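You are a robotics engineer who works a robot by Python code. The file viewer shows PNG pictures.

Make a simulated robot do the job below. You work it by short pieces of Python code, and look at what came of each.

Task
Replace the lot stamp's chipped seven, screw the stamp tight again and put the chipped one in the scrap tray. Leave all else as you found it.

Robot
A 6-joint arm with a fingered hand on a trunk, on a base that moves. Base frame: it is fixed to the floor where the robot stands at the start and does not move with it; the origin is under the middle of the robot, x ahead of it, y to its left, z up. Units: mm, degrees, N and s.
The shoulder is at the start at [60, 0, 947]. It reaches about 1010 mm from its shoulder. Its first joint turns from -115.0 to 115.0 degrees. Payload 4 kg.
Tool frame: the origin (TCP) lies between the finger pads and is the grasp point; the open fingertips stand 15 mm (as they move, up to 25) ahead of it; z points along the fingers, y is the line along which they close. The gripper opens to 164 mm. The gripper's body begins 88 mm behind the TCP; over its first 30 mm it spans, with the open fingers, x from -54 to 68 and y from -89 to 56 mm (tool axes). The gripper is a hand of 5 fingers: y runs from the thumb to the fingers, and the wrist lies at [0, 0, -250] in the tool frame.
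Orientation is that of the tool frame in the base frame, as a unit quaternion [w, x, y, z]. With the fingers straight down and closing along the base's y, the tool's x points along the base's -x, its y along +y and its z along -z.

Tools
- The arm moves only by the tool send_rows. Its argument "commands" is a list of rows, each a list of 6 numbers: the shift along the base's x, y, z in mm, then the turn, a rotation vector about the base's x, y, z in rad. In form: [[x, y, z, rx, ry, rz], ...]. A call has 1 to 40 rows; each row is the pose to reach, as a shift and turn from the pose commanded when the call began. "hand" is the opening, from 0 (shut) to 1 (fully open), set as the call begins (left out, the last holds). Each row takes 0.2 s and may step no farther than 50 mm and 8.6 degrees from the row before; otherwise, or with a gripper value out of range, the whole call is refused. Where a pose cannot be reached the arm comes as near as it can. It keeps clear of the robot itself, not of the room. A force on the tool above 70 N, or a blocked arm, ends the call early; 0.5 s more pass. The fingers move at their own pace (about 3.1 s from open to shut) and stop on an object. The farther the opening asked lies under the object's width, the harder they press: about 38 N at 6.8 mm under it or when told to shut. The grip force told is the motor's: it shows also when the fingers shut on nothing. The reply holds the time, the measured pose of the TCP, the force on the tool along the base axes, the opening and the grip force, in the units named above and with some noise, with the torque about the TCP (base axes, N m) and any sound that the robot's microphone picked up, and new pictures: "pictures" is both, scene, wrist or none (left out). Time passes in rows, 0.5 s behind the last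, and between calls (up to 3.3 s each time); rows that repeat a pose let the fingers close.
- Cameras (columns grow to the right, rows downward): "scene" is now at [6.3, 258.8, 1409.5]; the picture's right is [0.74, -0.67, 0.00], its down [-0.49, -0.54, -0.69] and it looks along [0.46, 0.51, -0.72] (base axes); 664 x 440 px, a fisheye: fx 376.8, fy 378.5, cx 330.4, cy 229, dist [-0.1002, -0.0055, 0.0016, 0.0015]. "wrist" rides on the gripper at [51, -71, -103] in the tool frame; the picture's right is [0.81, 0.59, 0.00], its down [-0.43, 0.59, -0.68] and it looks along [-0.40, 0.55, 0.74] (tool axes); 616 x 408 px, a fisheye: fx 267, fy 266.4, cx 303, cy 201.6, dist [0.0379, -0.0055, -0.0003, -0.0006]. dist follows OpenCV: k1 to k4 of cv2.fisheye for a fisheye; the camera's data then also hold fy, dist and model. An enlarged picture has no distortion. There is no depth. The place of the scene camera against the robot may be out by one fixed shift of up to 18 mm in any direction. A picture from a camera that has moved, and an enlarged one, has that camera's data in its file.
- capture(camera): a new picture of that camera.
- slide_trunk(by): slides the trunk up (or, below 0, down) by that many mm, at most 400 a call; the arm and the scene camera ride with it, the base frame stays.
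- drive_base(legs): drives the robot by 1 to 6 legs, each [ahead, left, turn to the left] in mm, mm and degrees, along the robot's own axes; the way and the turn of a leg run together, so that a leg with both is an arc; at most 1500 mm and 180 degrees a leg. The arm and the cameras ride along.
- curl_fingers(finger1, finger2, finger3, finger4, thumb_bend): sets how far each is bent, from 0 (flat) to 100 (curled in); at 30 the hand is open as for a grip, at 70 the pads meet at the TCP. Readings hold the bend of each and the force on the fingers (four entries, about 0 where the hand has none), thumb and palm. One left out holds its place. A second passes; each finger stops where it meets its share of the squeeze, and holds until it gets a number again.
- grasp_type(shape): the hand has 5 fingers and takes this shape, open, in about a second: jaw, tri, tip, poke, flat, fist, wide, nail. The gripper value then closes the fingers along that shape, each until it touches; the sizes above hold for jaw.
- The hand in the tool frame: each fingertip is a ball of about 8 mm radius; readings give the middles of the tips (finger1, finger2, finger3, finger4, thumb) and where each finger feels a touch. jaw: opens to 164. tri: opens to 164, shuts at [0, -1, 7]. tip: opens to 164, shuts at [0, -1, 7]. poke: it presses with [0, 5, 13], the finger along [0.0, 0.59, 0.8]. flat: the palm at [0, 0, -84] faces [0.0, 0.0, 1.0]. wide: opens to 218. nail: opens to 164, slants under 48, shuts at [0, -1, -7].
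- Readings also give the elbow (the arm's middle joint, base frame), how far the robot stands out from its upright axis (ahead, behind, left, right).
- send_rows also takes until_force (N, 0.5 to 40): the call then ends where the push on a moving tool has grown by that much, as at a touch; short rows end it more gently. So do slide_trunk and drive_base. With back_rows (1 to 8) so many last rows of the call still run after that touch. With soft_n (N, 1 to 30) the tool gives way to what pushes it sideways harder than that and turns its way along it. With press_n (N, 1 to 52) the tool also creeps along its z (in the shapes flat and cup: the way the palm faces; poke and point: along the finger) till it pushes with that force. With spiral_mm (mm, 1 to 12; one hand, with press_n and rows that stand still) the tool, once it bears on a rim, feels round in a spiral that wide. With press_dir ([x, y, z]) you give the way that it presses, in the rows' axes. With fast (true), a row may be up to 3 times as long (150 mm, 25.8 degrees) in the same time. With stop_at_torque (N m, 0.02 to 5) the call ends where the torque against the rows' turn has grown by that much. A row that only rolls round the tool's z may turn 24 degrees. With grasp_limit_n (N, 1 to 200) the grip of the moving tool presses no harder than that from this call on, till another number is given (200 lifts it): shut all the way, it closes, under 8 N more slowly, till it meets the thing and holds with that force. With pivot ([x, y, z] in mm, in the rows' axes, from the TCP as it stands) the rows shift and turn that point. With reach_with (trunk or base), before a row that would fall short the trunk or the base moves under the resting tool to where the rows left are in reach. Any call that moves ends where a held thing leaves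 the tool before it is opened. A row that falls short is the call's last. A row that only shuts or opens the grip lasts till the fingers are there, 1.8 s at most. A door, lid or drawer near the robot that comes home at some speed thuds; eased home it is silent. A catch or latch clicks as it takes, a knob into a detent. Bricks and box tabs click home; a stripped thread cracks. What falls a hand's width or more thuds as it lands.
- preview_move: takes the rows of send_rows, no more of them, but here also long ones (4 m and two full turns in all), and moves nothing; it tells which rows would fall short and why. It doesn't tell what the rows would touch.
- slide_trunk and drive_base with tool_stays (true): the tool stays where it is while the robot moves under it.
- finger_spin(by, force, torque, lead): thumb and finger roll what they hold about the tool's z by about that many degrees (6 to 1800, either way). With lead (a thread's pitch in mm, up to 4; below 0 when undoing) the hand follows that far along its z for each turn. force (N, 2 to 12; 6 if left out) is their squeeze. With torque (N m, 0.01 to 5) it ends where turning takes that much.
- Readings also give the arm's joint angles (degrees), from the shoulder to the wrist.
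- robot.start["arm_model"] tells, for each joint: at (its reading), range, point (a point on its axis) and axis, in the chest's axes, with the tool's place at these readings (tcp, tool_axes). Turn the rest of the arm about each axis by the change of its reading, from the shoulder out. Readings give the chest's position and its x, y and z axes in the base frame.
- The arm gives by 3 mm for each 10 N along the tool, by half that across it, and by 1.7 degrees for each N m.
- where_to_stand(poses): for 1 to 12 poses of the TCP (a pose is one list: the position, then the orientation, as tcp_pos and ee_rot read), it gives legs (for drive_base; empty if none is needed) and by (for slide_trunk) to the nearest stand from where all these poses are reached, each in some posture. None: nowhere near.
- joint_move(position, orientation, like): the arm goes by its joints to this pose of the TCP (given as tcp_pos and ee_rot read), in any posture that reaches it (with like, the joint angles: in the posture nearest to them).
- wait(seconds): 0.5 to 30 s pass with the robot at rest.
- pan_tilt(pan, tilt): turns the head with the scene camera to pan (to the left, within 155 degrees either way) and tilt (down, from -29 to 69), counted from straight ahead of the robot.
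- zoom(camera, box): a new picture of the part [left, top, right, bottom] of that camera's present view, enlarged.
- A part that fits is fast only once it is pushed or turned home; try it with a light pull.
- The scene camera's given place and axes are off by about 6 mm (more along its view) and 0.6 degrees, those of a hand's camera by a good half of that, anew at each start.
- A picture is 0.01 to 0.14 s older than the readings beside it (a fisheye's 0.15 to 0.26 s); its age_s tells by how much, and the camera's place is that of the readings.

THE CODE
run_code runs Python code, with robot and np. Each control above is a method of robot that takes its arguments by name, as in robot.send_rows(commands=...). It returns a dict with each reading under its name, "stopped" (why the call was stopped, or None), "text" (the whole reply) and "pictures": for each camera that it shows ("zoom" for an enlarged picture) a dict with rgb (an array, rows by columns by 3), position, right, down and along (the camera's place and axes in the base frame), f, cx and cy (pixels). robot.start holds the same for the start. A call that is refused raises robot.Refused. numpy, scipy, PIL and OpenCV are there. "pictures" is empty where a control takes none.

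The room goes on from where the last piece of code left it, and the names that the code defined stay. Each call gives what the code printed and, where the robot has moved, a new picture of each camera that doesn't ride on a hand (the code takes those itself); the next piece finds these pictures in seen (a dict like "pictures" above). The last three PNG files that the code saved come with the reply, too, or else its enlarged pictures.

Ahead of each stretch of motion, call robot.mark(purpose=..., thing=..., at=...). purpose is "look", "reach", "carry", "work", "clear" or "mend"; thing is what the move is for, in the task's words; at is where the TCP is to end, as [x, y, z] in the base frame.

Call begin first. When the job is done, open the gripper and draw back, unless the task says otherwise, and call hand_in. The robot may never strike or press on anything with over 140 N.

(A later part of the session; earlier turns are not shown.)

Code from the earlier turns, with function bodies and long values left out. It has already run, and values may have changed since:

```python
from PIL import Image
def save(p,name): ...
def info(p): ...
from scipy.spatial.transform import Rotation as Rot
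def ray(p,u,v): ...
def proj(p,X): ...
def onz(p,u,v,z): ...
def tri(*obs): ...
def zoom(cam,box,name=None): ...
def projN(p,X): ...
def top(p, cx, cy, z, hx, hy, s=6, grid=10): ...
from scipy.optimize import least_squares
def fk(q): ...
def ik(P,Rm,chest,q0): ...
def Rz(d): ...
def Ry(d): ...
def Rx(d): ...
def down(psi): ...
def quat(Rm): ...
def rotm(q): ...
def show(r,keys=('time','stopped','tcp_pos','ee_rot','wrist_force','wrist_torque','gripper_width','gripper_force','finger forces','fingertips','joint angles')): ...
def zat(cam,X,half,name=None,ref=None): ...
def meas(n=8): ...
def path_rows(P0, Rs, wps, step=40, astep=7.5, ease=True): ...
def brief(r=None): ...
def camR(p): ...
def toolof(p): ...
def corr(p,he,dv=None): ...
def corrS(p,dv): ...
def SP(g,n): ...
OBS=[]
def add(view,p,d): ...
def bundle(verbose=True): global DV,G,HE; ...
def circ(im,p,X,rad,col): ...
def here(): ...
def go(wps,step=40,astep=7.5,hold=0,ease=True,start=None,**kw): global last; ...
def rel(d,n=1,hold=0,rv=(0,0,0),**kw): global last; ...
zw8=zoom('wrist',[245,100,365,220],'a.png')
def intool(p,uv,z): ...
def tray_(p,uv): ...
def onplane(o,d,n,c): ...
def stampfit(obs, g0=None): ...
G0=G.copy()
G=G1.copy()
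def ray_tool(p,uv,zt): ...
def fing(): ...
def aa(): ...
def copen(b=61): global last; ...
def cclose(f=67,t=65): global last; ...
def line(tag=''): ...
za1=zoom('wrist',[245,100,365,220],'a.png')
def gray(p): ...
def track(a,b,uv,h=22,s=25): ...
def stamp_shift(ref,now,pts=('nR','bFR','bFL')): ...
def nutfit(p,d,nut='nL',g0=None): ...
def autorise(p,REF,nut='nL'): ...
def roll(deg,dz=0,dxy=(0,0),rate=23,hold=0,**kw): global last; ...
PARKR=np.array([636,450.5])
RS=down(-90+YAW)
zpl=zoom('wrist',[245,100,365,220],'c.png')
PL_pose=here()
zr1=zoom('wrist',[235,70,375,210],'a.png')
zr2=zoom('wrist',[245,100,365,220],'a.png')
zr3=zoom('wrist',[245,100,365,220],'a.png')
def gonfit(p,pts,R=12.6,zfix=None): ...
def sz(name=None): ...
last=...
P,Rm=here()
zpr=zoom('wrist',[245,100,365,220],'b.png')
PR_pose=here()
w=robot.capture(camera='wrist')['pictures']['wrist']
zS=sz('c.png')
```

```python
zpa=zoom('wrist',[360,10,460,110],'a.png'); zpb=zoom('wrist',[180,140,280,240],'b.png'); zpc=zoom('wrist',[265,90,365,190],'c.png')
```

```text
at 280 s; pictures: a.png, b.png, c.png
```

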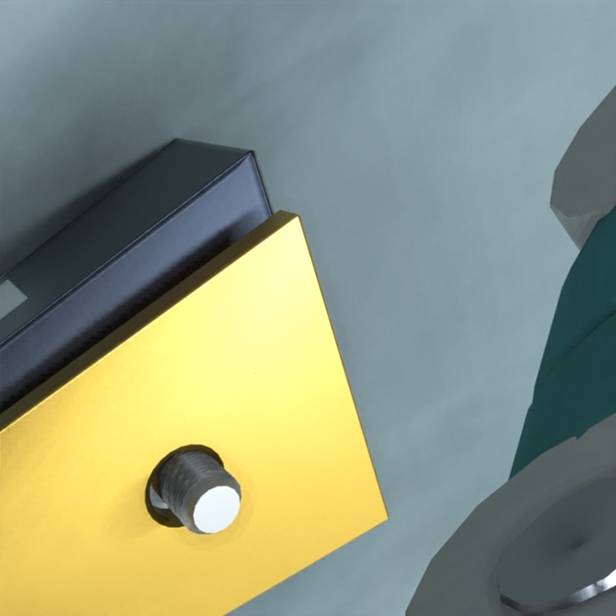

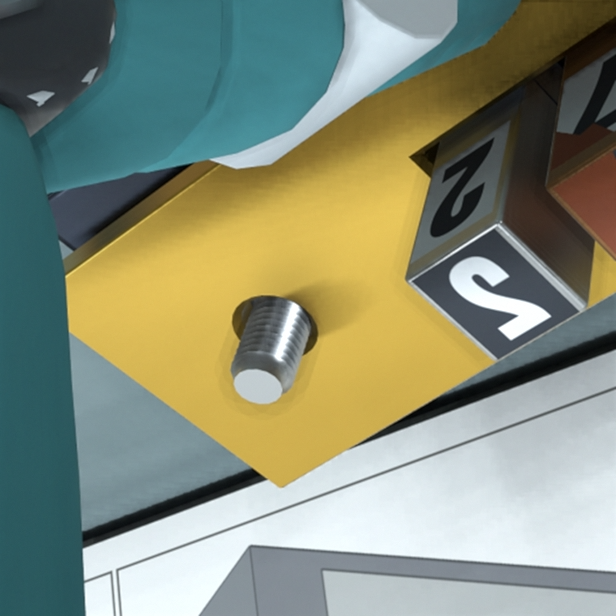

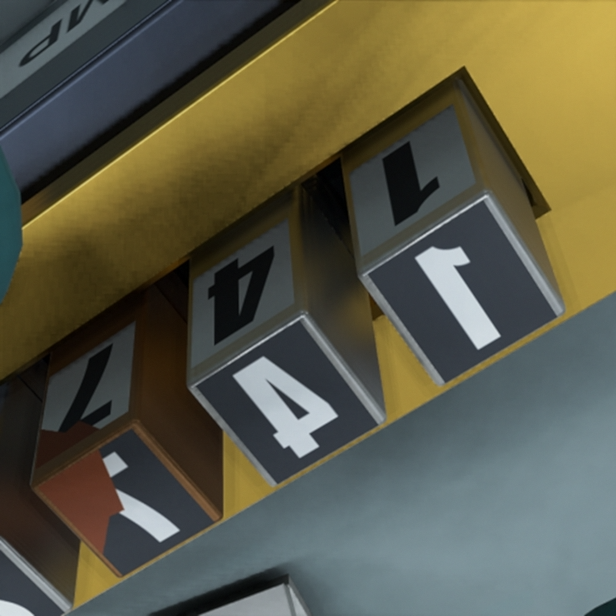

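```python
names=['x','y','yaw','z0','L','W','H','PL','PW','PZ','NS','NZ','TP','TW','TD','TZ','SZ','WL','WW','xa','ya','yawa']
x0=np.r_[G,57,77,17,G0[:3]]
def SP(g,n):
    Gd=dict(zip(names,g)); sx={'F':-1,'B':1}; sy={'L':1,'R':-1}
    old=n.endswith('*'); n=n.rstrip('*'); k=n[0]
    if k=='b': l=[sx[n[1]]*Gd['W']/2,sy[n[2]]*Gd['L']/2,0]
    elif k=='t': l=[sx[n[1]]*Gd['W']/2,sy[n[2]]*Gd['L']/2,Gd['H']]
    elif k=='p': l=[sx[n[1]]*Gd['PW']/2,sy[n[2]]*Gd['PL']/2,Gd['PZ']]
    elif k=='w': l=[sx[n[1]]*Gd['WW']/2,sy[n[2]]*Gd['WL']/2,Gd['PZ']]
    elif k=='n': l=[0,sy[n[1]]*Gd['NS']/2,Gd['NZ']]
    elif k=='s': l=[0,sy[n[1]]*Gd['NS']/2,Gd['SZ']]
    elif k=='h': l=[0,sy[n[1]]*Gd['NS']/2,Gd['PZ']]
    elif k=='c': l=[0,0,Gd['PZ']]
    else:
        yc={'1':1.5,'4':.5,'7':-.5,'2':-1.5}[k]*Gd['TP']
        l=[0,yc,Gd['TZ']] if len(n)==1 else [sx[n[1]]*Gd['TD']/2,yc+sy[n[2]]*Gd['TW']/2,Gd['TZ']]
    x,y,yaw=(Gd['xa'],Gd['ya'],Gd['yawa']) if old else (Gd['x'],Gd['y'],Gd['yaw'])
    c,s=np.cos(np.radians(yaw)),np.sin(np.radians(yaw))
    return np.array([x+c*l[0]-s*l[1],y+s*l[0]+c*l[1],Gd['z0']+l[2]])
OBS=[(v,p,n+'*',uv) for v,p,n,uv in OBS if not(v[0]=='s' and n[0]=='t')]
add('w4',zw8,{k+'*':v for k,v in {'pFL':(357,86),'pBL':(562,373),'tBL':(570,348),'bBL':(536,213),'nL':(299,452)}.items()})
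add('w5',zr1,{'pFR':(158,480),'pBR':(419,486),'tBR':(447,440),'nR':(293,434),'2FL':(242,76),'2BL':(380,77),'2BR':(371,202),'2FR':(241,198)})
add('w6',zr2,{'pFR':(137,472),'pBR':(465,481),'tBR':(501,420),'tFR':(101,411),'nR':(309,432),'2BR':(412,150),'2FR':(245,145)})
add('w7',zr3,{'pFR':(136,513),'pBR':(468,508),'tBR':(506,443),'tFR':(99,450),'nR':(299,472),'2BR':(379,192),'2FR':(209,193),'2FL':(203,41),'2BL':(381,37)})
add('w8',zpa,{'bFL':(176,139),'tFL':(252,151),'pFL':(298,216),'pBL':(388,518),'sL':(217,509),'hL':(186,486)})
add('w8',zpb,{'pBR':(283,488),'sR':(258,386),'hR':(275,326),'wFR':(410,156),'2FR':(406,280),'2FL':(499,222),'2BL':(587,309),'2BR':(498,361)})
add('w8',zpc,{'wFL':(465,66),'wBL':(551,210),'1FL':(487,192),'1FR':(360,275),'1BL':(565,314),'1BR':(441,386),'4FL':(304,312),'4FR':(187,388),'4BL':(386,422),'4BR':(275,487),'7FL':(135,420),'7FR':(30,487),'7BL':(221,518),'7BR':(121,578)})
add('w9',za1,{'pFL':(223,101),'pBL':(562,283),'tFL':(176,20),'tBL':(589,245),'bBL':(549,122)})
add('s1',zS,{'bFL':(125,536),'bFR':(534,340),'pFL':(106,453),'pFR':(529,256),'pBR':(471,193),'sL':(129,368),'sR':(451,222),'1':(226,302),'4':(271,281)})
def bundle(verbose=True):
    global G,HE,DV
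    vs=sorted({o[0] for o in OBS})
    def unpack(x): return x[:len(x0)],x[len(x0):len(x0)+6],{v:x[len(x0)+6+6*i:len(x0)+12+6*i] for i,v in enumerate(vs)}
    def res(x,raw=False):
        g,he,dv=unpack(x); out=[]; cache={}
        for v,p,n,uv in OBS:
            if id(p) not in cache: cache[id(p)]=corr(p,he,dv[v]) if v[0]=='w' else corrS(p,dv[v])
            out.append((proj(cache[id(p)],SP(g,n))-uv)/1.5)
        if raw: return out
        out.append(he/np.array([2.5,2.5,2.5,.3,.3,.3]))
        for v in vs: out.append(dv[v]/(np.array([.7,.7,.7,.12,.12,.12])*{'w0':4,'w9':np.array([1,1,1,2,2,12])}.get(v,1) if v[0]=='w' else np.array([12,12,12,.6,.6,.6])))
        return np.concatenate(out)
    s=least_squares(res,np.r_[x0,np.zeros(6+6*len(vs))],loss='soft_l1',f_scale=2,x_scale='jac',max_nfev=30)
    G,HE,DV=unpack(s.x); sd=np.sqrt(np.diag(np.linalg.inv(s.jac.T@s.jac)))
    if verbose:
        print({n:(round(v,2),round(e,1)) for n,v,e in zip(names,G.tolist(),sd.tolist())}); print('HE',np.round(HE,2).tolist(),sd[len(x0):len(x0)+6])
        for v in vs: print(v,np.round(DV[v],2).tolist())
        rr=res(s.x,True); print('rms px',1.5*np.sqrt(np.mean(np.square(rr))),[(o[0],o[2],np.round(e*1.5,1).tolist()) for o,e in zip(OBS,rr) if np.linalg.norm(e)>2.5])
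bundle(); print(SP(G,'nL'),SP(G,'nR'),SP(G,'7'),SP(G,'c'),here()[0])
```

```text
{'x': (732.5, 0.6), 'y': (501.65, 0.6), 'yaw': (6.93, 0.2), 'z0': (853.88, 2.6), 'L': (188.79, 0.7), 'W': (55.31, 0.3), 'H': (32.75, 0.3), 'PL': (188.55, 0.7), 'PW': (43.18, 0.2), 'PZ': (45.33, 0.3), 'NS': (143.23, 0.6), 'NZ': (64.68, 0.4), 'TP': (19.83, 0.1), 'TW': (13.27, 0.1), 'TD': (14.44, 0.1), 'TZ': (68.84, 0.4), 'SZ': (57.03, 0.4), 'WL': (76.46, 0.4), 'WW': (18.23, 0.3), 'xa': (720.62, 0.6), 'ya': (502.25, 0.6), 'yawa': (-0.83, 0.2)}
HE [-2.08, 1.4, 0.55, -0.11, 0.35, -0.22] [0.7 0.7 2.4 0.1 0.1 0.2]
s0 [1.7, -13.04, 4.82, 0.05, 0.13, -0.2]
s1 [-1.78, -7.09, 4.39, 0.37, -0.35, -0.22]
w0 [0.35, 1.26, -1.61, -0.2, -0.05, -0.09]
w1 [0.05, -0.81, 0.93, -0.11, -0.02, -0.1]
w2 [0.15, 0.02, -0.3, 0.07, 0.06, 0.1]
w3 [0.05, 0.25, -1.24, 0.08, 0.04, 0.03]
w4 [0.52, 0.19, -0.9, -0.05, -0.03, -0.02]
w5 [-2.13, 1.63, -0.06, 0.01, -0.01, 0.03]
w6 [1.08, -0.85, 2.5, -0.2, 0.01, -0.08]
w7 [-0.76, -0.73, -1.02, -0.01, -0.03, 0.75]
w8 [0.63, 1.09, 1.26, 0.16, -0.03, -0.25]
w9 [-0.36, -0.33, -0.0, -0.37, -0.05, 1.32]
rms px 1.504519772064946 [('w7', '2FL', [-4.2, 0.3]), ('w8', 'pFL', [2.8, -3.1]), ('w8', 'sL', [-4.5, 2.1]), ('w8', 'wFR', [3.7, -2.9]), ('w8', '1FL', [4.1, 2.2])]
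[723.9 572.7 918.6] [741.1 430.6 918.6] [733.7 491.8 922.7] [732.5 501.6 899.2] [733.9 503.7 946.3]
at 280 s; pictures: none, as the robot has not moved
```

```python
def pnp(obs,model,x0=None,prior=0.25):
    """obs: [(picture, {name:uv})]; model(name)-> point in the base frame. Returns the true TCP pose that explains the picture."""
    p0=obs[0][0]; Pt,Rt=toolof(p0)
    def res(x):
        out=[]
        dR=Rot.from_rotvec(np.radians(x[3:])).as_matrix()
        for p,d in obs:
            q=corr(p,HE); q['position']=Pt+x[:3]+dR@(np.array(q['position'])-Pt); q['right'],q['down'],q['along']=(dR@camR(q)).T
            for n,uv in d.items(): out.append((proj(q,model(n))-np.array(uv))/1.5)
        out.append(x[3:]/np.array([prior,prior,max(prior,0.5)]))
        return np.concatenate(out)
    s=least_squares(res,np.zeros(6),loss='soft_l1',f_scale=2)
    return Pt+s.x[:3], Rot.from_rotvec(np.radians(s.x[3:])).as_matrix()@Rt, round(1.5*float(np.sqrt(np.mean(s.fun[:-3]**2))),1)
ob=[(p,{n:uv for v,pp,n,uv in OBS if pp is p}) for p in (zpa,zpb,zpc)]
Pv,Rv,e=pnp(ob,lambda n:SP(G,n)); print(Pv,Rot.from_matrix(Rv@down(-90).T).as_rotvec(degrees=True),e)
YAW=G[2]; RS=down(-90+YAW)
TG=SP(G,'c')+RS@np.array([0,2.9,0])+[0,0,3.5]; d=TG-Pv; print(TG,d)
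robot.mark(purpose='reach',thing="the stamp's plate",at=TG.tolist())
go([(Pv+[d[0],d[1],d[2]*0.3],RS),(TG,RS)],start=(Pv,Rv),step=14,hold=2,grasp_limit_n=30); line('down')
zq1=zoom('wrist',[200,30,420,250],'a.png'); zqa=zoom('wrist',[375,40,495,160],'b.png'); zqb=zoom('wrist',[185,170,325,310],'c.png')
```

```text
[734.2 503.7 947.4] [ 0.4 -0.   7.1] 1.9
[735.4 502.  902.7] [  1.2  -1.7 -44.7]
down t 282.0  P [734.9, 502.0, 900.9] a 7.0 F [0.3, 0.3, 0.5] Tz 0.0 b [3.0, 54.0, 54.0, 0.0, 55.0] ff [0.0, 0.1, 0.0, 0.0]
at 282 s; pictures: scene, a.png, b.png, c.png
```

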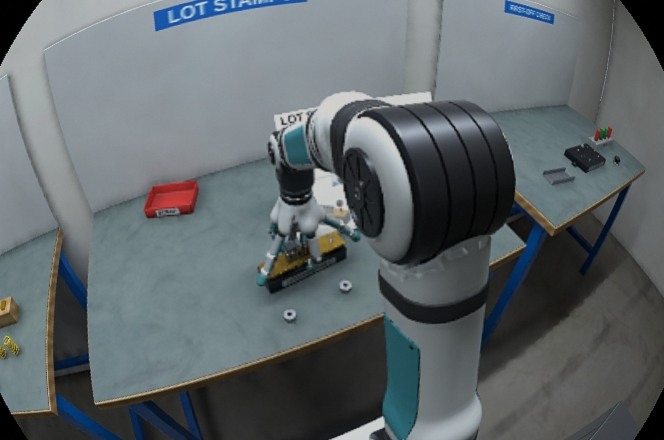

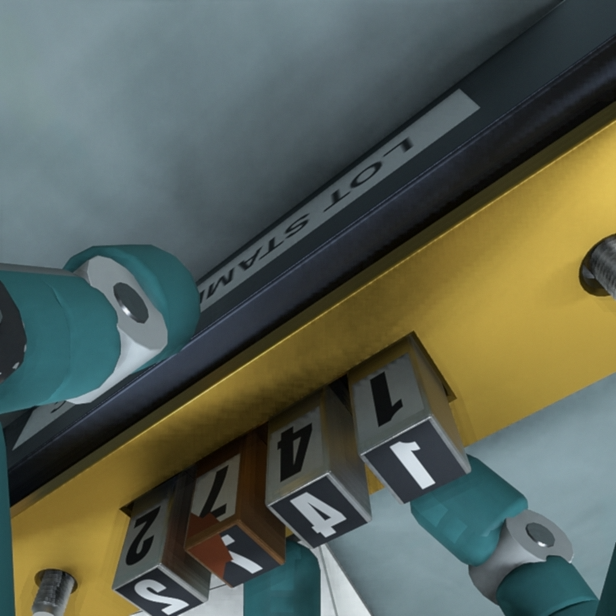

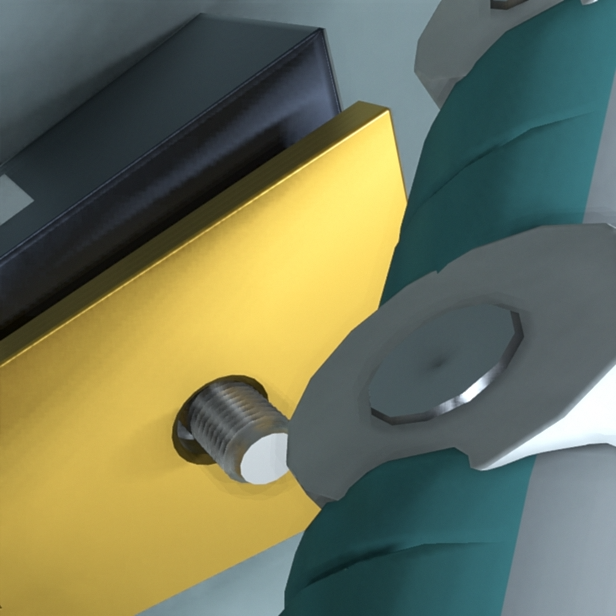

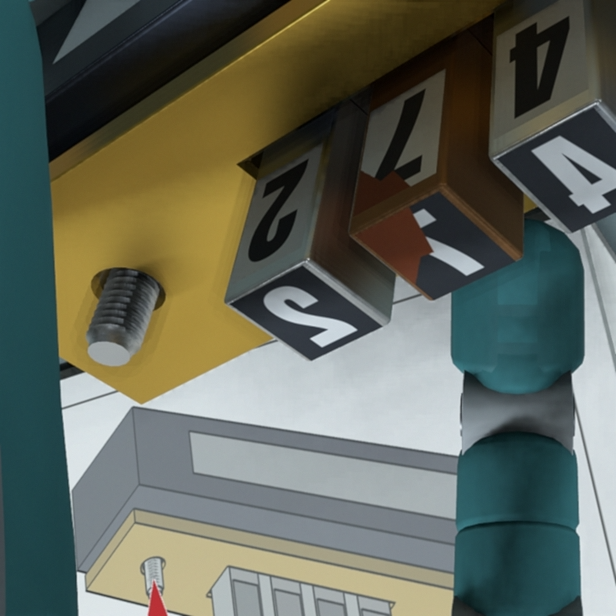

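```python
ob=[(zqa,{'bFL':(201,14),'tFL':(323,29),'pFL':(388,110),'hL':(220,419)}),(zqb,{'pBR':(142,404),'sR':(108,353),'hR':(128,291),'wFR':(237,163),'2FR':(225,302),'2FL':(307,260),'2BL':(391,322),'2BR':(312,361),'7FR':(350,235),'7FL':(442,185),'7BL':(521,259),'7BR':(432,300)}),(zq1,{'wFL':(414,332),'wBL':(458,398),'1FL':(429,417),'1BL':(471,470),'1FR':(358,456),'1BR':(404,503)})]
Pv,Rv,e=pnp(ob,lambda n:SP(G,n)); print(Pv,Rot.from_matrix(Rv@down(-90).T).as_rotvec(degrees=True),e,TG-Pv,here()[0])
```

```text
[734.9 502.8 900.2] [-0.1 -0.1  6.7] 1.9 [ 0.5 -0.8  2.5] [734.2 502.1 900.2]
at 282 s; pictures: none, as the robot has not moved
```

```python
BOXQ=[[375,40,495,160],[185,170,325,310],[200,30,420,250]]
def retrack(ob,boxes,s=30):
    new=[]
    for (p,d),b in zip(ob,boxes):
        q=zoom('wrist',b); dd={}
        for n,uv in d.items():
            h=16
            if min(uv)<h+1 or max(uv)>616-h-2: continue
            sh,c=track(p,q,uv,h=h,s=s)
            if c>0.8: dd[n]=np.array(uv)+sh
        new.append((q,dd))
    return new
obP=ob
rel([0.3,-0.5,2.8],hold=1); line('up')
o2=retrack(obP,BOXQ); Pv,Rv,e=pnp(o2,lambda n:SP(G,n)); print(Pv,e,TG-Pv,[len(d) for p,d in o2])
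if abs(TG[2]-Pv[2])<1.3:
    cclose(64,63); line('close'); print(last['fingertips'],last.get('touch'),last['gripper_force'])
    last=robot.wait(seconds=0.5); line('wait'); print(last['fingertips'],last.get('touch'),last['gripper_force'])
zq=zoom('wrist',BOXQ[2],'a.png'); sz('b.png')
```

```text
up t 282.5  P [736.0, 502.5, 903.3] a 7.0 F [-0.9, -0.1, 0.2] Tz 0.01 b [3.0, 54.0, 54.0, 0.0, 55.0] ff [0.1, 0.0, 0.0, 0.0] 
[735.3 502.4 900.7] 2.0 [ 0.1 -0.4  2. ] [3, 12, 6]
at 283 s; pictures: scene, a.png, b.png
```

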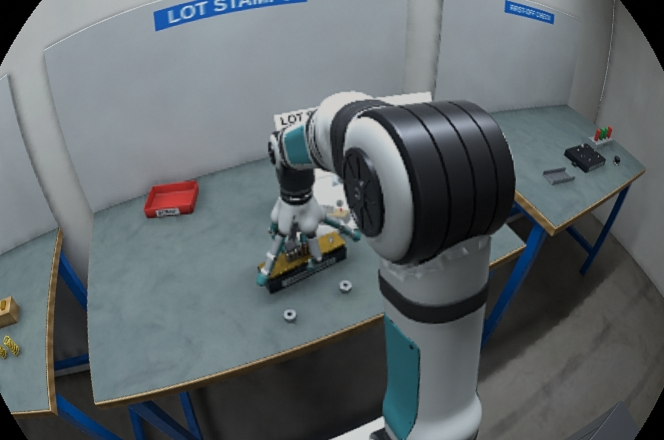

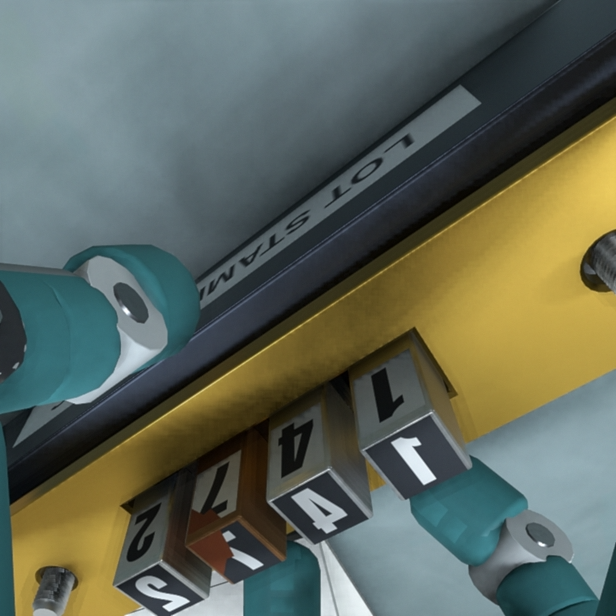

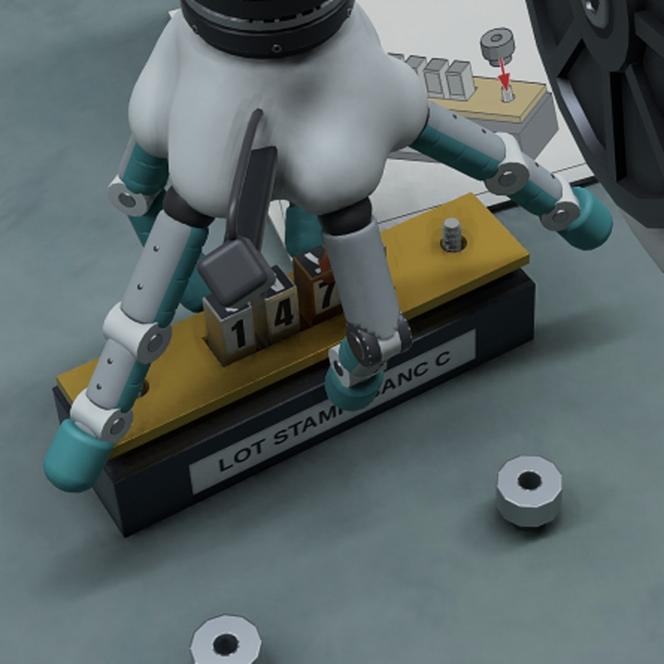

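```python
cclose(64,63); line('close'); print(last['fingertips'],last.get('touch'),last['gripper_force'])
o2=retrack(obP,BOXQ); Pv,Rv,e=pnp(o2,lambda n:SP(G,n)); print(Pv,e,TG-Pv,[len(d) for p,d in o2])
zq=zoom('wrist',BOXQ[2],'a.png'); sz('b.png')
```

```text
close t 283.8  P [731.6, 501.6, 903.4] a 7.1 F [-7.7, -0.5, 4.1] Tz -0.01 b [3.0, 56.0, 56.0, 0.0, 63.0] ff [10.2, 8.8, 0.1, 25.4] 
[[109.6, -34.7, -7.9], [17.4, 29.1, 11.5], [-18.1, 28.3, 10.5], [-112.0, -35.6, -11.1], [0.0, -24.8, 7.8]] [None, [18.7, 23.7, 12.0], [-18.1, 24.4, 10.9], None, [-0.3, -20.1, 7.9]] 22.2
[733.  502.1 904.2] 4.4 [ 2.4 -0.1 -1.5] [3, 9, 5]
at 284 s; pictures: scene, a.png, b.png
```

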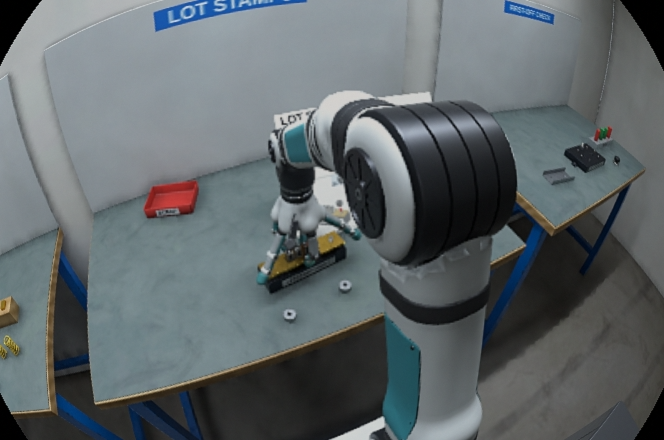

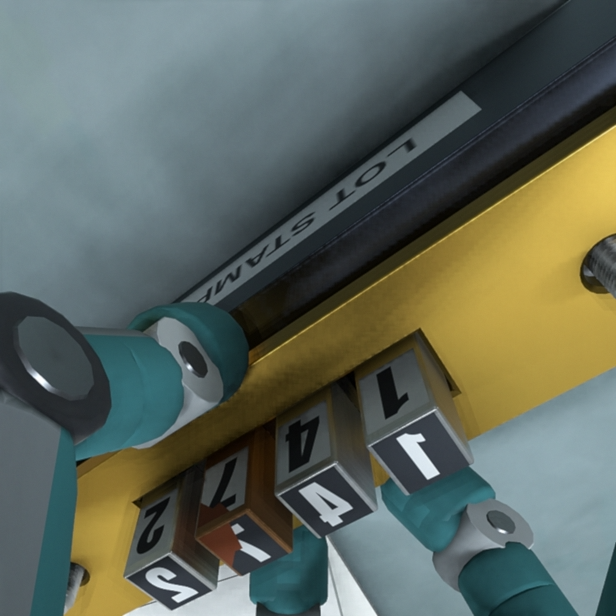

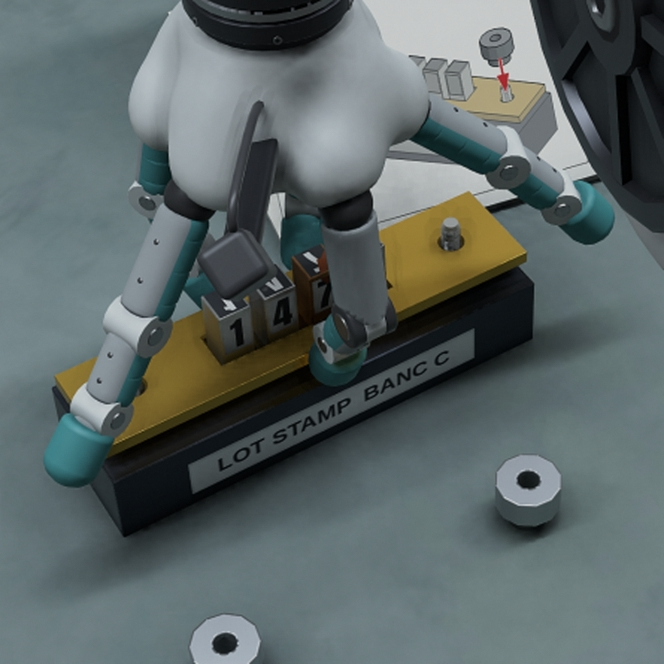

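```python
robot.mark(purpose='carry',thing="the stamp's plate",at=[731.5,501.7,945])
rel([-3.2,-0.3,0.5],hold=2); line('ease'); print(last.get('mean force'),last['fingertips'],last.get('touch'))
o2=retrack(obP,BOXQ); Pv,Rv,e=pnp(o2,lambda n:SP(G,n)); print(Pv,e,[len(d) for p,d in o2])
zq=zoom('wrist',BOXQ[2],'a.png'); sz('b.png')
```

```text
ease t 284.4  P [730.4, 502.9, 904.2] a 7.1 F [-4.3, -1.1, 1.7] Tz 0.04 b [3.0, 55.0, 55.0, 0.0, 63.0] ff [12.1, 10.1, 0.0, 23.6] 
[-4.64, -1.16, 2.18] [[109.6, -34.7, -7.9], [18.4, 31.4, 11.3], [-18.0, 30.9, 10.4], [-112.0, -35.6, -11.1], [-0.6, -22.7, 6.5]] [None, [18.6, 25.8, 12.5], [-19.5, 25.9, 10.8], None, [-0.3, -17.6, 6.5]]
[730.6 501.8 904.1] 7.6 [2, 5, 5]
at 284 s; pictures: scene, a.png, b.png
```

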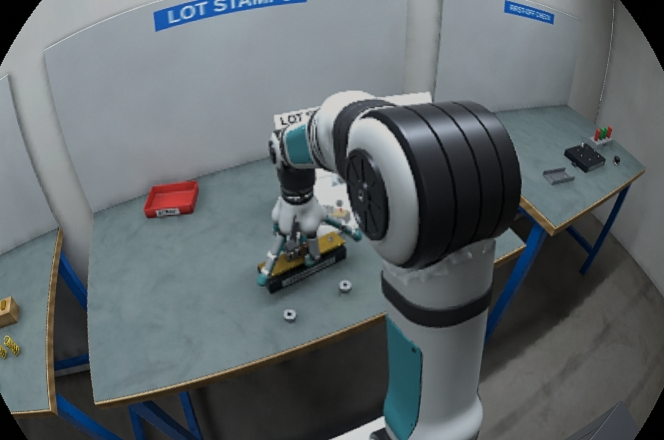

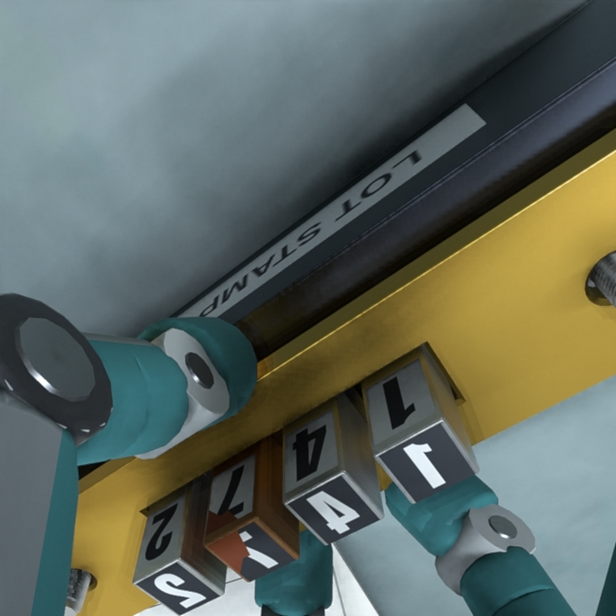

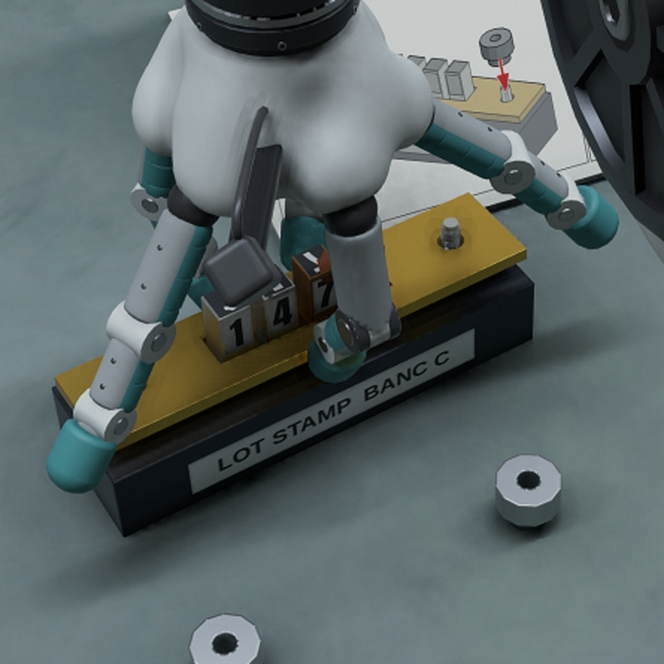

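```python
last=robot.curl_fingers(thumb_bend=61); line('thumb'); print(last.get('mean force'),last['fingertips'],last.get('touch'))
zq=zoom('wrist',BOXQ[2],'a.png'); sz('b.png')
```

```text
thumb t 285.5  P [733.3, 503.1, 904.7] a 7.0 F [0.5, -0.2, 3.0] Tz -0.01 b [8.0, 55.0, 55.0, 0.0, 61.0] ff [1.3, 1.9, 0.0, 0.4] 
[-1.07, -0.57, 2.46] [[109.6, -34.7, -7.9], [18.4, 31.4, 11.3], [-18.0, 30.9, 10.4], [-112.0, -35.6, -11.1], [0.0, -28.8, 7.0]] [None, [20.8, 27.0, 17.6], [-21.1, 25.9, 17.4], None, None]
at 285 s; pictures: scene, a.png, b.png
```

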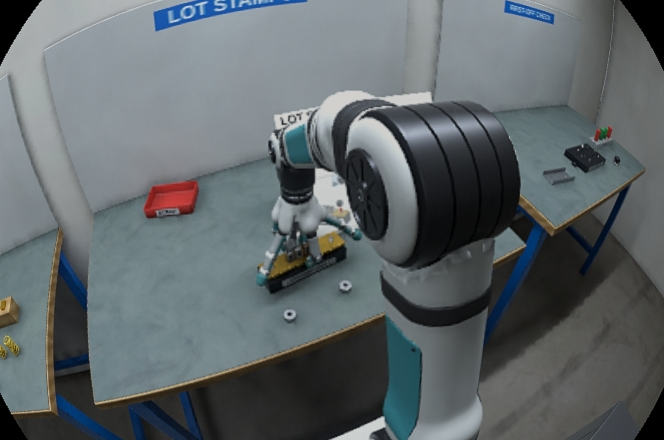

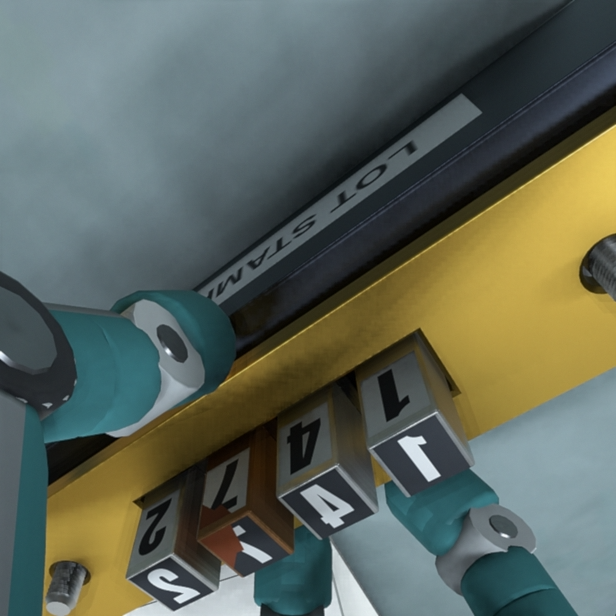

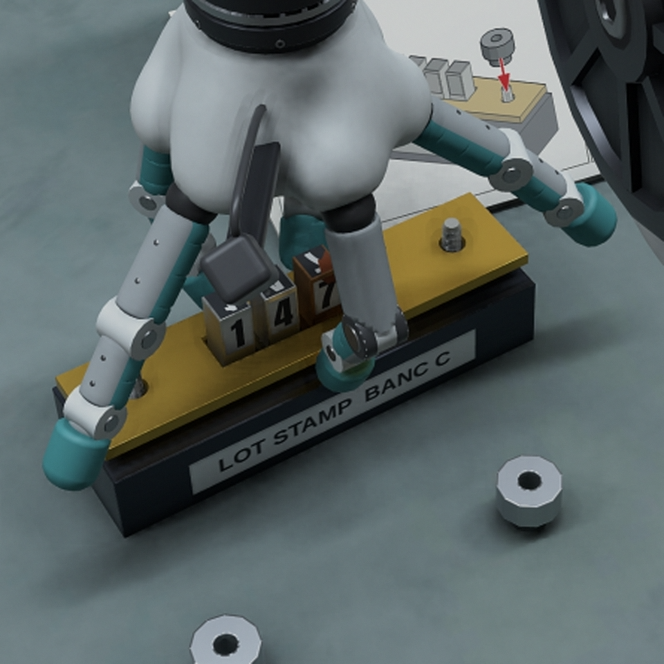

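```python
robot.mark(purpose='mend',thing="the stamp's plate",at=[733.5,502,903.5])
rel([0.8,0,-0.3],hold=2,hand=0.37,grasp_limit_n=18); line('open'); print(last['fingertips'])
last=robot.curl_fingers(finger2=61,finger3=61,thumb_bend=61.5); line('close'); print(last.get('mean force'),last['fingertips'],last.get('touch'))
zq=zoom('wrist',BOXQ[2],'a.png'); sz('b.png')
```

```text
open t 287.2  P [733.0, 501.5, 903.6] a 7.0 F [-0.2, 0.6, 0.3] Tz 0.01 b [0.0, 55.0, 55.0, 0.0, 55.0] ff [0.0, 0.0, 0.1, 0.0] 
[[113.6, -36.1, -11.3], [23.2, 30.7, 6.9], [-23.1, 30.7, 7.7], [-112.0, -35.6, -11.1], [-0.4, -38.6, 5.7]]
close t 288.3  P [733.1, 501.7, 904.0] a 7.1 F [1.8, -0.1, 2.6] Tz 0.04 b [0.0, 57.0, 56.0, 0.0, 61.0] ff [3.5, 4.1, 0.0, 7.0] 
[0.66, 0.0, 0.95] [[111.4, -36.9, -11.5], [19.2, 28.3, 8.8], [-20.2, 28.5, 9.4], [-112.0, -35.6, -11.1], [0.6, -28.6, 7.8]] [None, [18.9, 22.5, 8.9], [-20.6, 22.6, 10.0], None, [-0.8, -22.8, 8.0]]
at 288 s; pictures: scene, a.png, b.png
```

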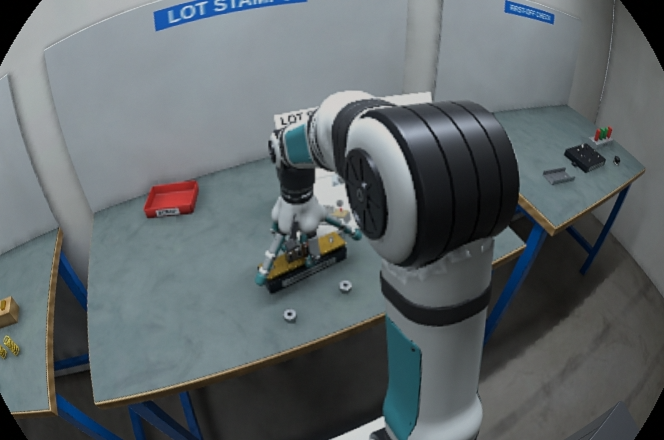

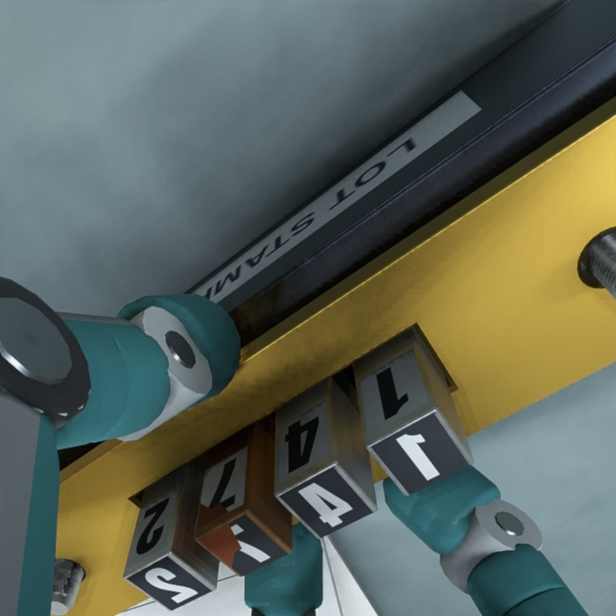

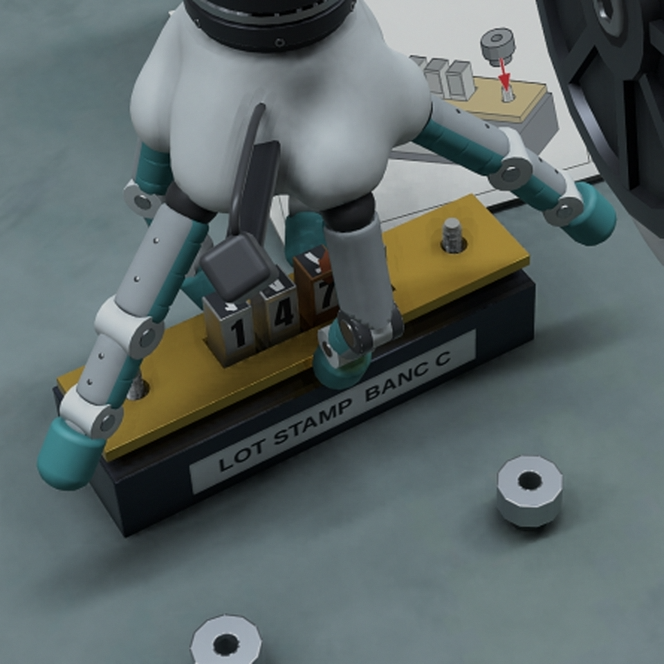

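```python
robot.mark(purpose='carry',thing="the stamp's plate",at=[733.5,501.7,945])
zq_seated=[zoom('wrist',b) for b in BOXQ]; PLATE_GRIP=here()
rel([0.6,0,8],n=4,hold=3,until_force=8); line('lift'); print(last.get('mean force'),last['wrist_torque'],last['fingertips'],last.get('touch'))
zq=zoom('wrist',BOXQ[2],'a.png'); sz('b.png')
```

```text
lift t 290.0  P [733.2, 501.9, 911.5] a 7.0 F [2.0, 0.6, -0.1] Tz 0.03 b [0.0, 59.0, 59.0, 0.0, 61.0] ff [1.8, 1.4, 0.0, 0.0] 
[2.36, 0.75, -0.1] [0.01, -0.05, 0.03] [[111.4, -36.9, -11.5], [15.4, 24.4, 7.9], [-17.8, 24.0, 7.6], [-112.0, -35.6, -11.1], [0.0, -27.0, 6.6]] [None, [18.3, 20.6, 17.2], [-21.1, 19.6, 17.0], None, None]
at 290 s; pictures: scene, a.png, b.png
```

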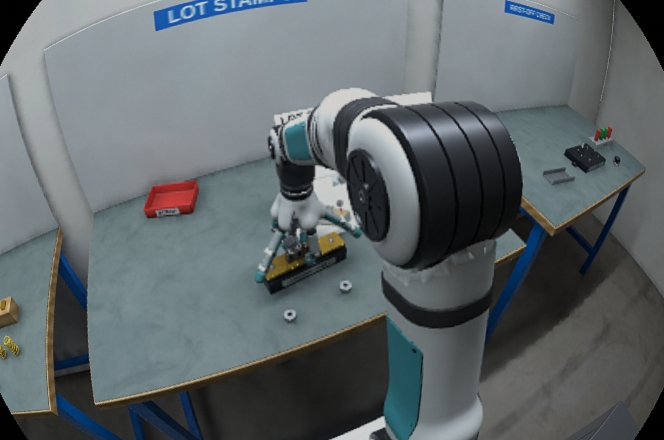

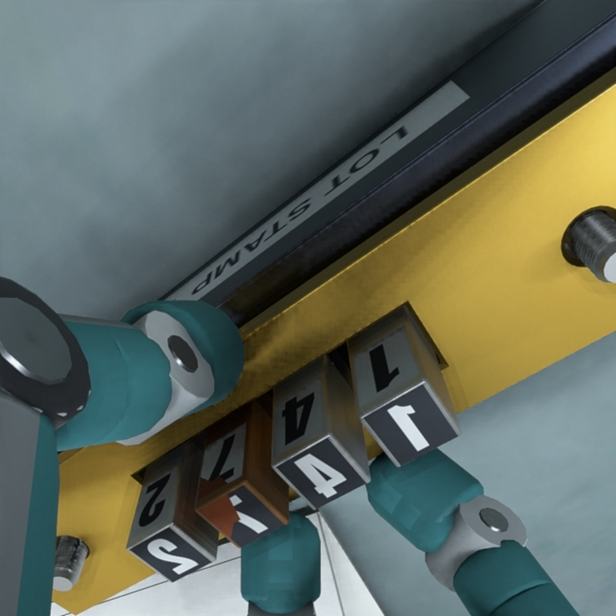

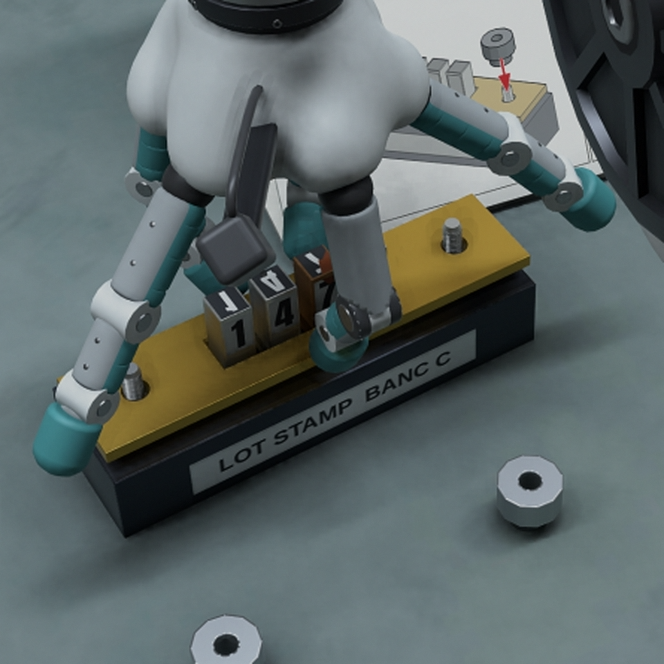

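```python
robot.mark(purpose='mend',thing="the stamp's plate",at=[734.8,502,902.3])
last=robot.send_rows(commands=[[0,0,0,0,0,0]],hand=0.39,grasp_limit_n=26); line('open')
P,Rm=here(); print(P)
rel([734.8-P[0],502.0-P[1],902.0-P[2]],n=2,hold=3); line('down')
o2=retrack(obP,BOXQ); Pv,Rv,e=pnp(o2,lambda n:SP(G,n)); print(Pv,e,[len(d) for p,d in o2])
zq=zoom('wrist',BOXQ[2],'a.png')
```

```text
open t 291.6  P [733.7, 502.3, 911.5] a 7.0 F [-0.6, 0.4, 0.8] Tz -0.02 b [0.0, 54.0, 54.0, 0.0, 55.0] ff [0.0, 0.1, 0.0, 0.0] 
[733.3 502.3 911.8]
down t 292.7  P [735.9, 502.6, 901.3] a 7.0 F [0.1, 0.5, 0.4] Tz 0.02 b [0.0, 54.0, 54.0, 0.0, 55.0] ff [0.0, 0.0, 0.1, 0.1] 
[735.9 501.9 901.2] 2.1 [3, 12, 5]
at 293 s; pictures: scene, a.png
```

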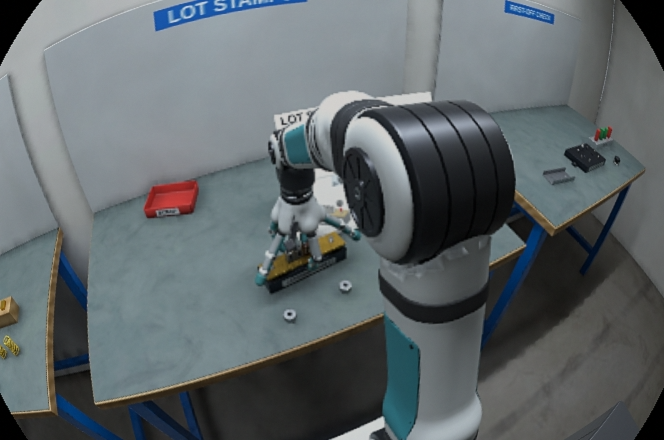

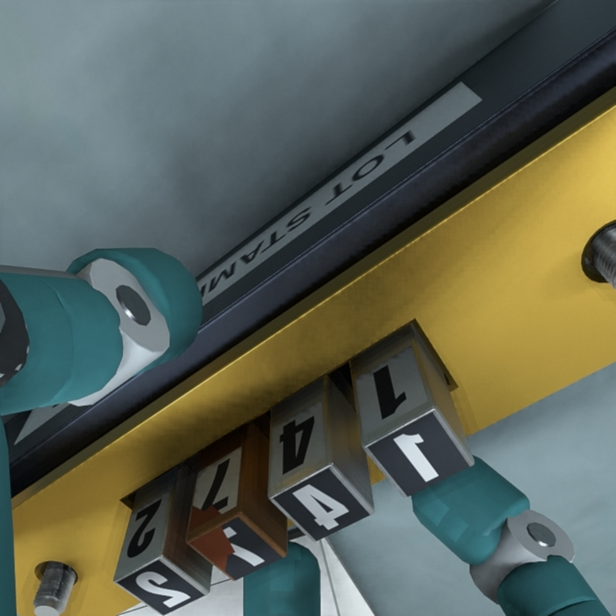

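```python
last=robot.send_rows(commands=[[-0.8,0,0,0,0,0]]*8,hand=0.0); line('close'); print(last.get('mean force'),last['gripper_force'],last['gripper_width'],last['finger forces'],last['fingertips'],last.get('touch'))
zq=zoom('wrist',BOXQ[2],'a.png'); sz('b.png')
```

```text
close t 295.6  P [735.7, 503.3, 901.2] a 7.1 F [0.9, 0.6, -0.1] Tz 0.04 b [24.0, 60.0, 60.0, 25.0, 59.0] ff [13.9, 14.7, 1.5, 25.2] 
[0.51, 0.31, -0.03] 25.6 45.6 [1.5, 13.9, 14.7, 1.5, 25.2, 0.1] [[92.0, -31.5, 4.1], [15.8, 23.9, 4.2], [-15.7, 24.7, 6.0], [-90.7, -31.7, 5.4], [0.2, -28.8, 5.8]] [[91.7, -24.9, 3.8], [15.8, 20.2, 4.5], [-15.7, 19.9, 6.2], [-90.9, -24.6, 4.9], [0.0, -23.6, 6.5]]
at 296 s; pictures: scene, a.png, b.png
```

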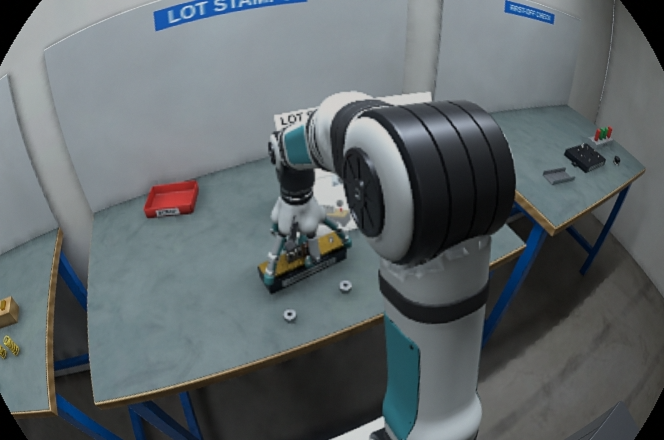

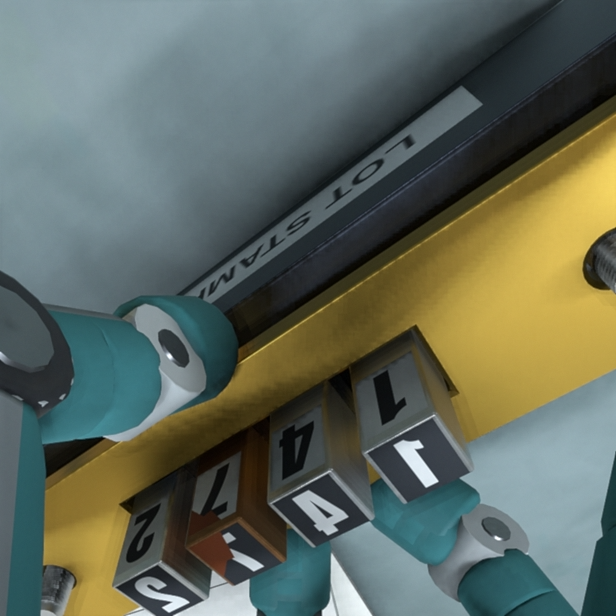

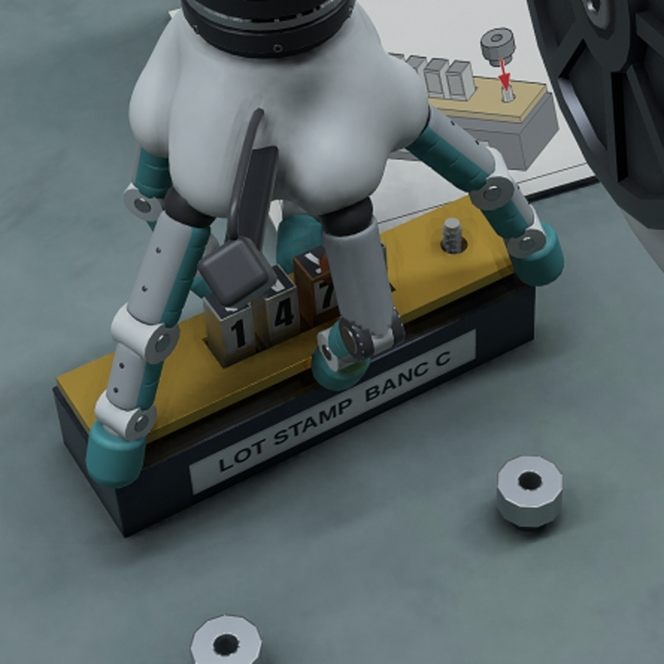

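```python
robot.mark(purpose='carry',thing="the stamp's plate",at=[735.7,502.5,945])
zq_seated=[zoom('wrist',b) for b in BOXQ]; PLATE_GRIP=here()
o2=retrack(obP,BOXQ); print(pnp([(p,{n:uv for n,uv in d.items() if n[0] in '12347bts'}) for p,d in o2],lambda n:SP(G,n))[0],PLATE_GRIP[0])
rel([0,0,8],n=4,hold=3,until_force=10); line('lift'); print(last.get('mean force'),last['wrist_torque'],last['fingertips'],last.get('touch'))
zq=zoom('wrist',BOXQ[2],'a.png'); sz('b.png')
```

```text
[734.8 502.6 900.7] [735.5 503.2 901.2]
lift t 297.3  P [735.1, 502.8, 908.1] a 7.1 F [2.4, 0.7, -3.3] Tz 0.09 b [25.0, 60.0, 60.0, 26.0, 59.0] ff [15.5, 16.3, 1.7, 26.3] 
[1.89, 0.27, -3.23] [0.01, -0.04, 0.09] [[90.8, -30.7, 3.5], [15.2, 24.4, 5.9], [-15.7, 24.1, 6.6], [-89.5, -30.8, 4.4], [0.2, -28.8, 5.8]] [[91.4, -25.2, 4.1], [15.4, 18.9, 6.1], [-15.6, 19.2, 6.4], [-89.3, -24.2, 5.1], [-0.4, -25.3, 5.9]]
at 297 s; pictures: scene, a.png, b.png
```

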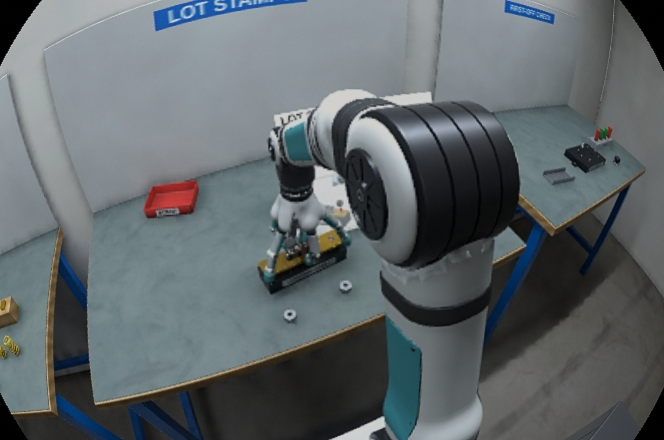

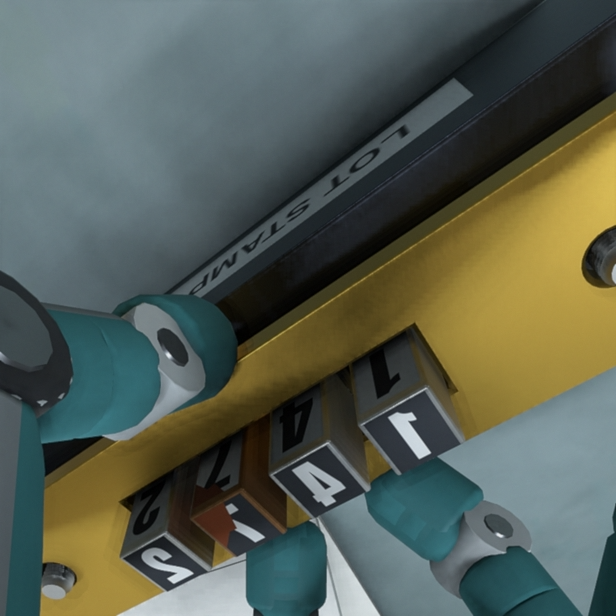

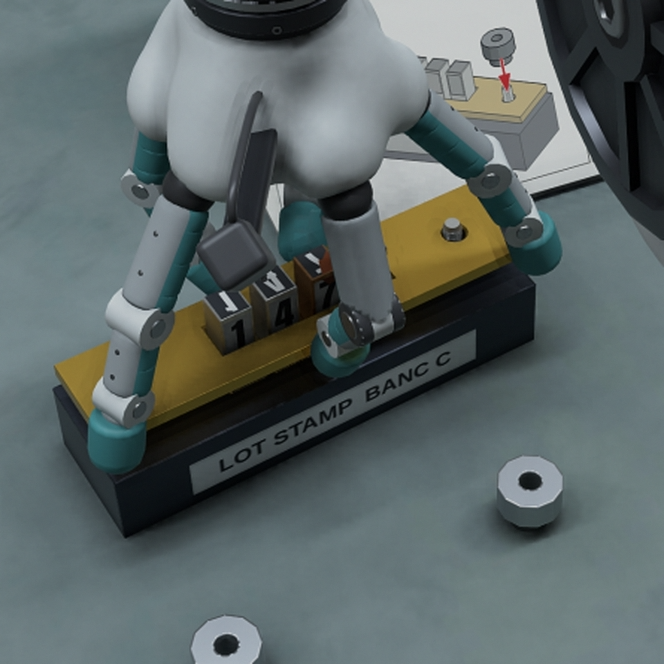

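```python
rel([1.3,0.2,3],n=1); 
rel([0.3,0,29],n=6,until_force=4); line('clear')
zq=zoom('wrist',BOXQ[2],'a.png'); sz('b.png')
```

```text
clear t 299.6  P [736.8, 504.1, 939.4] a 6.8 F [-0.1, -0.5, -3.5] Tz 0.0 b [25.0, 60.0, 60.0, 26.0, 59.0] ff [15.3, 15.9, 2.3, 27.0]
at 300 s; pictures: scene, a.png, b.png
```

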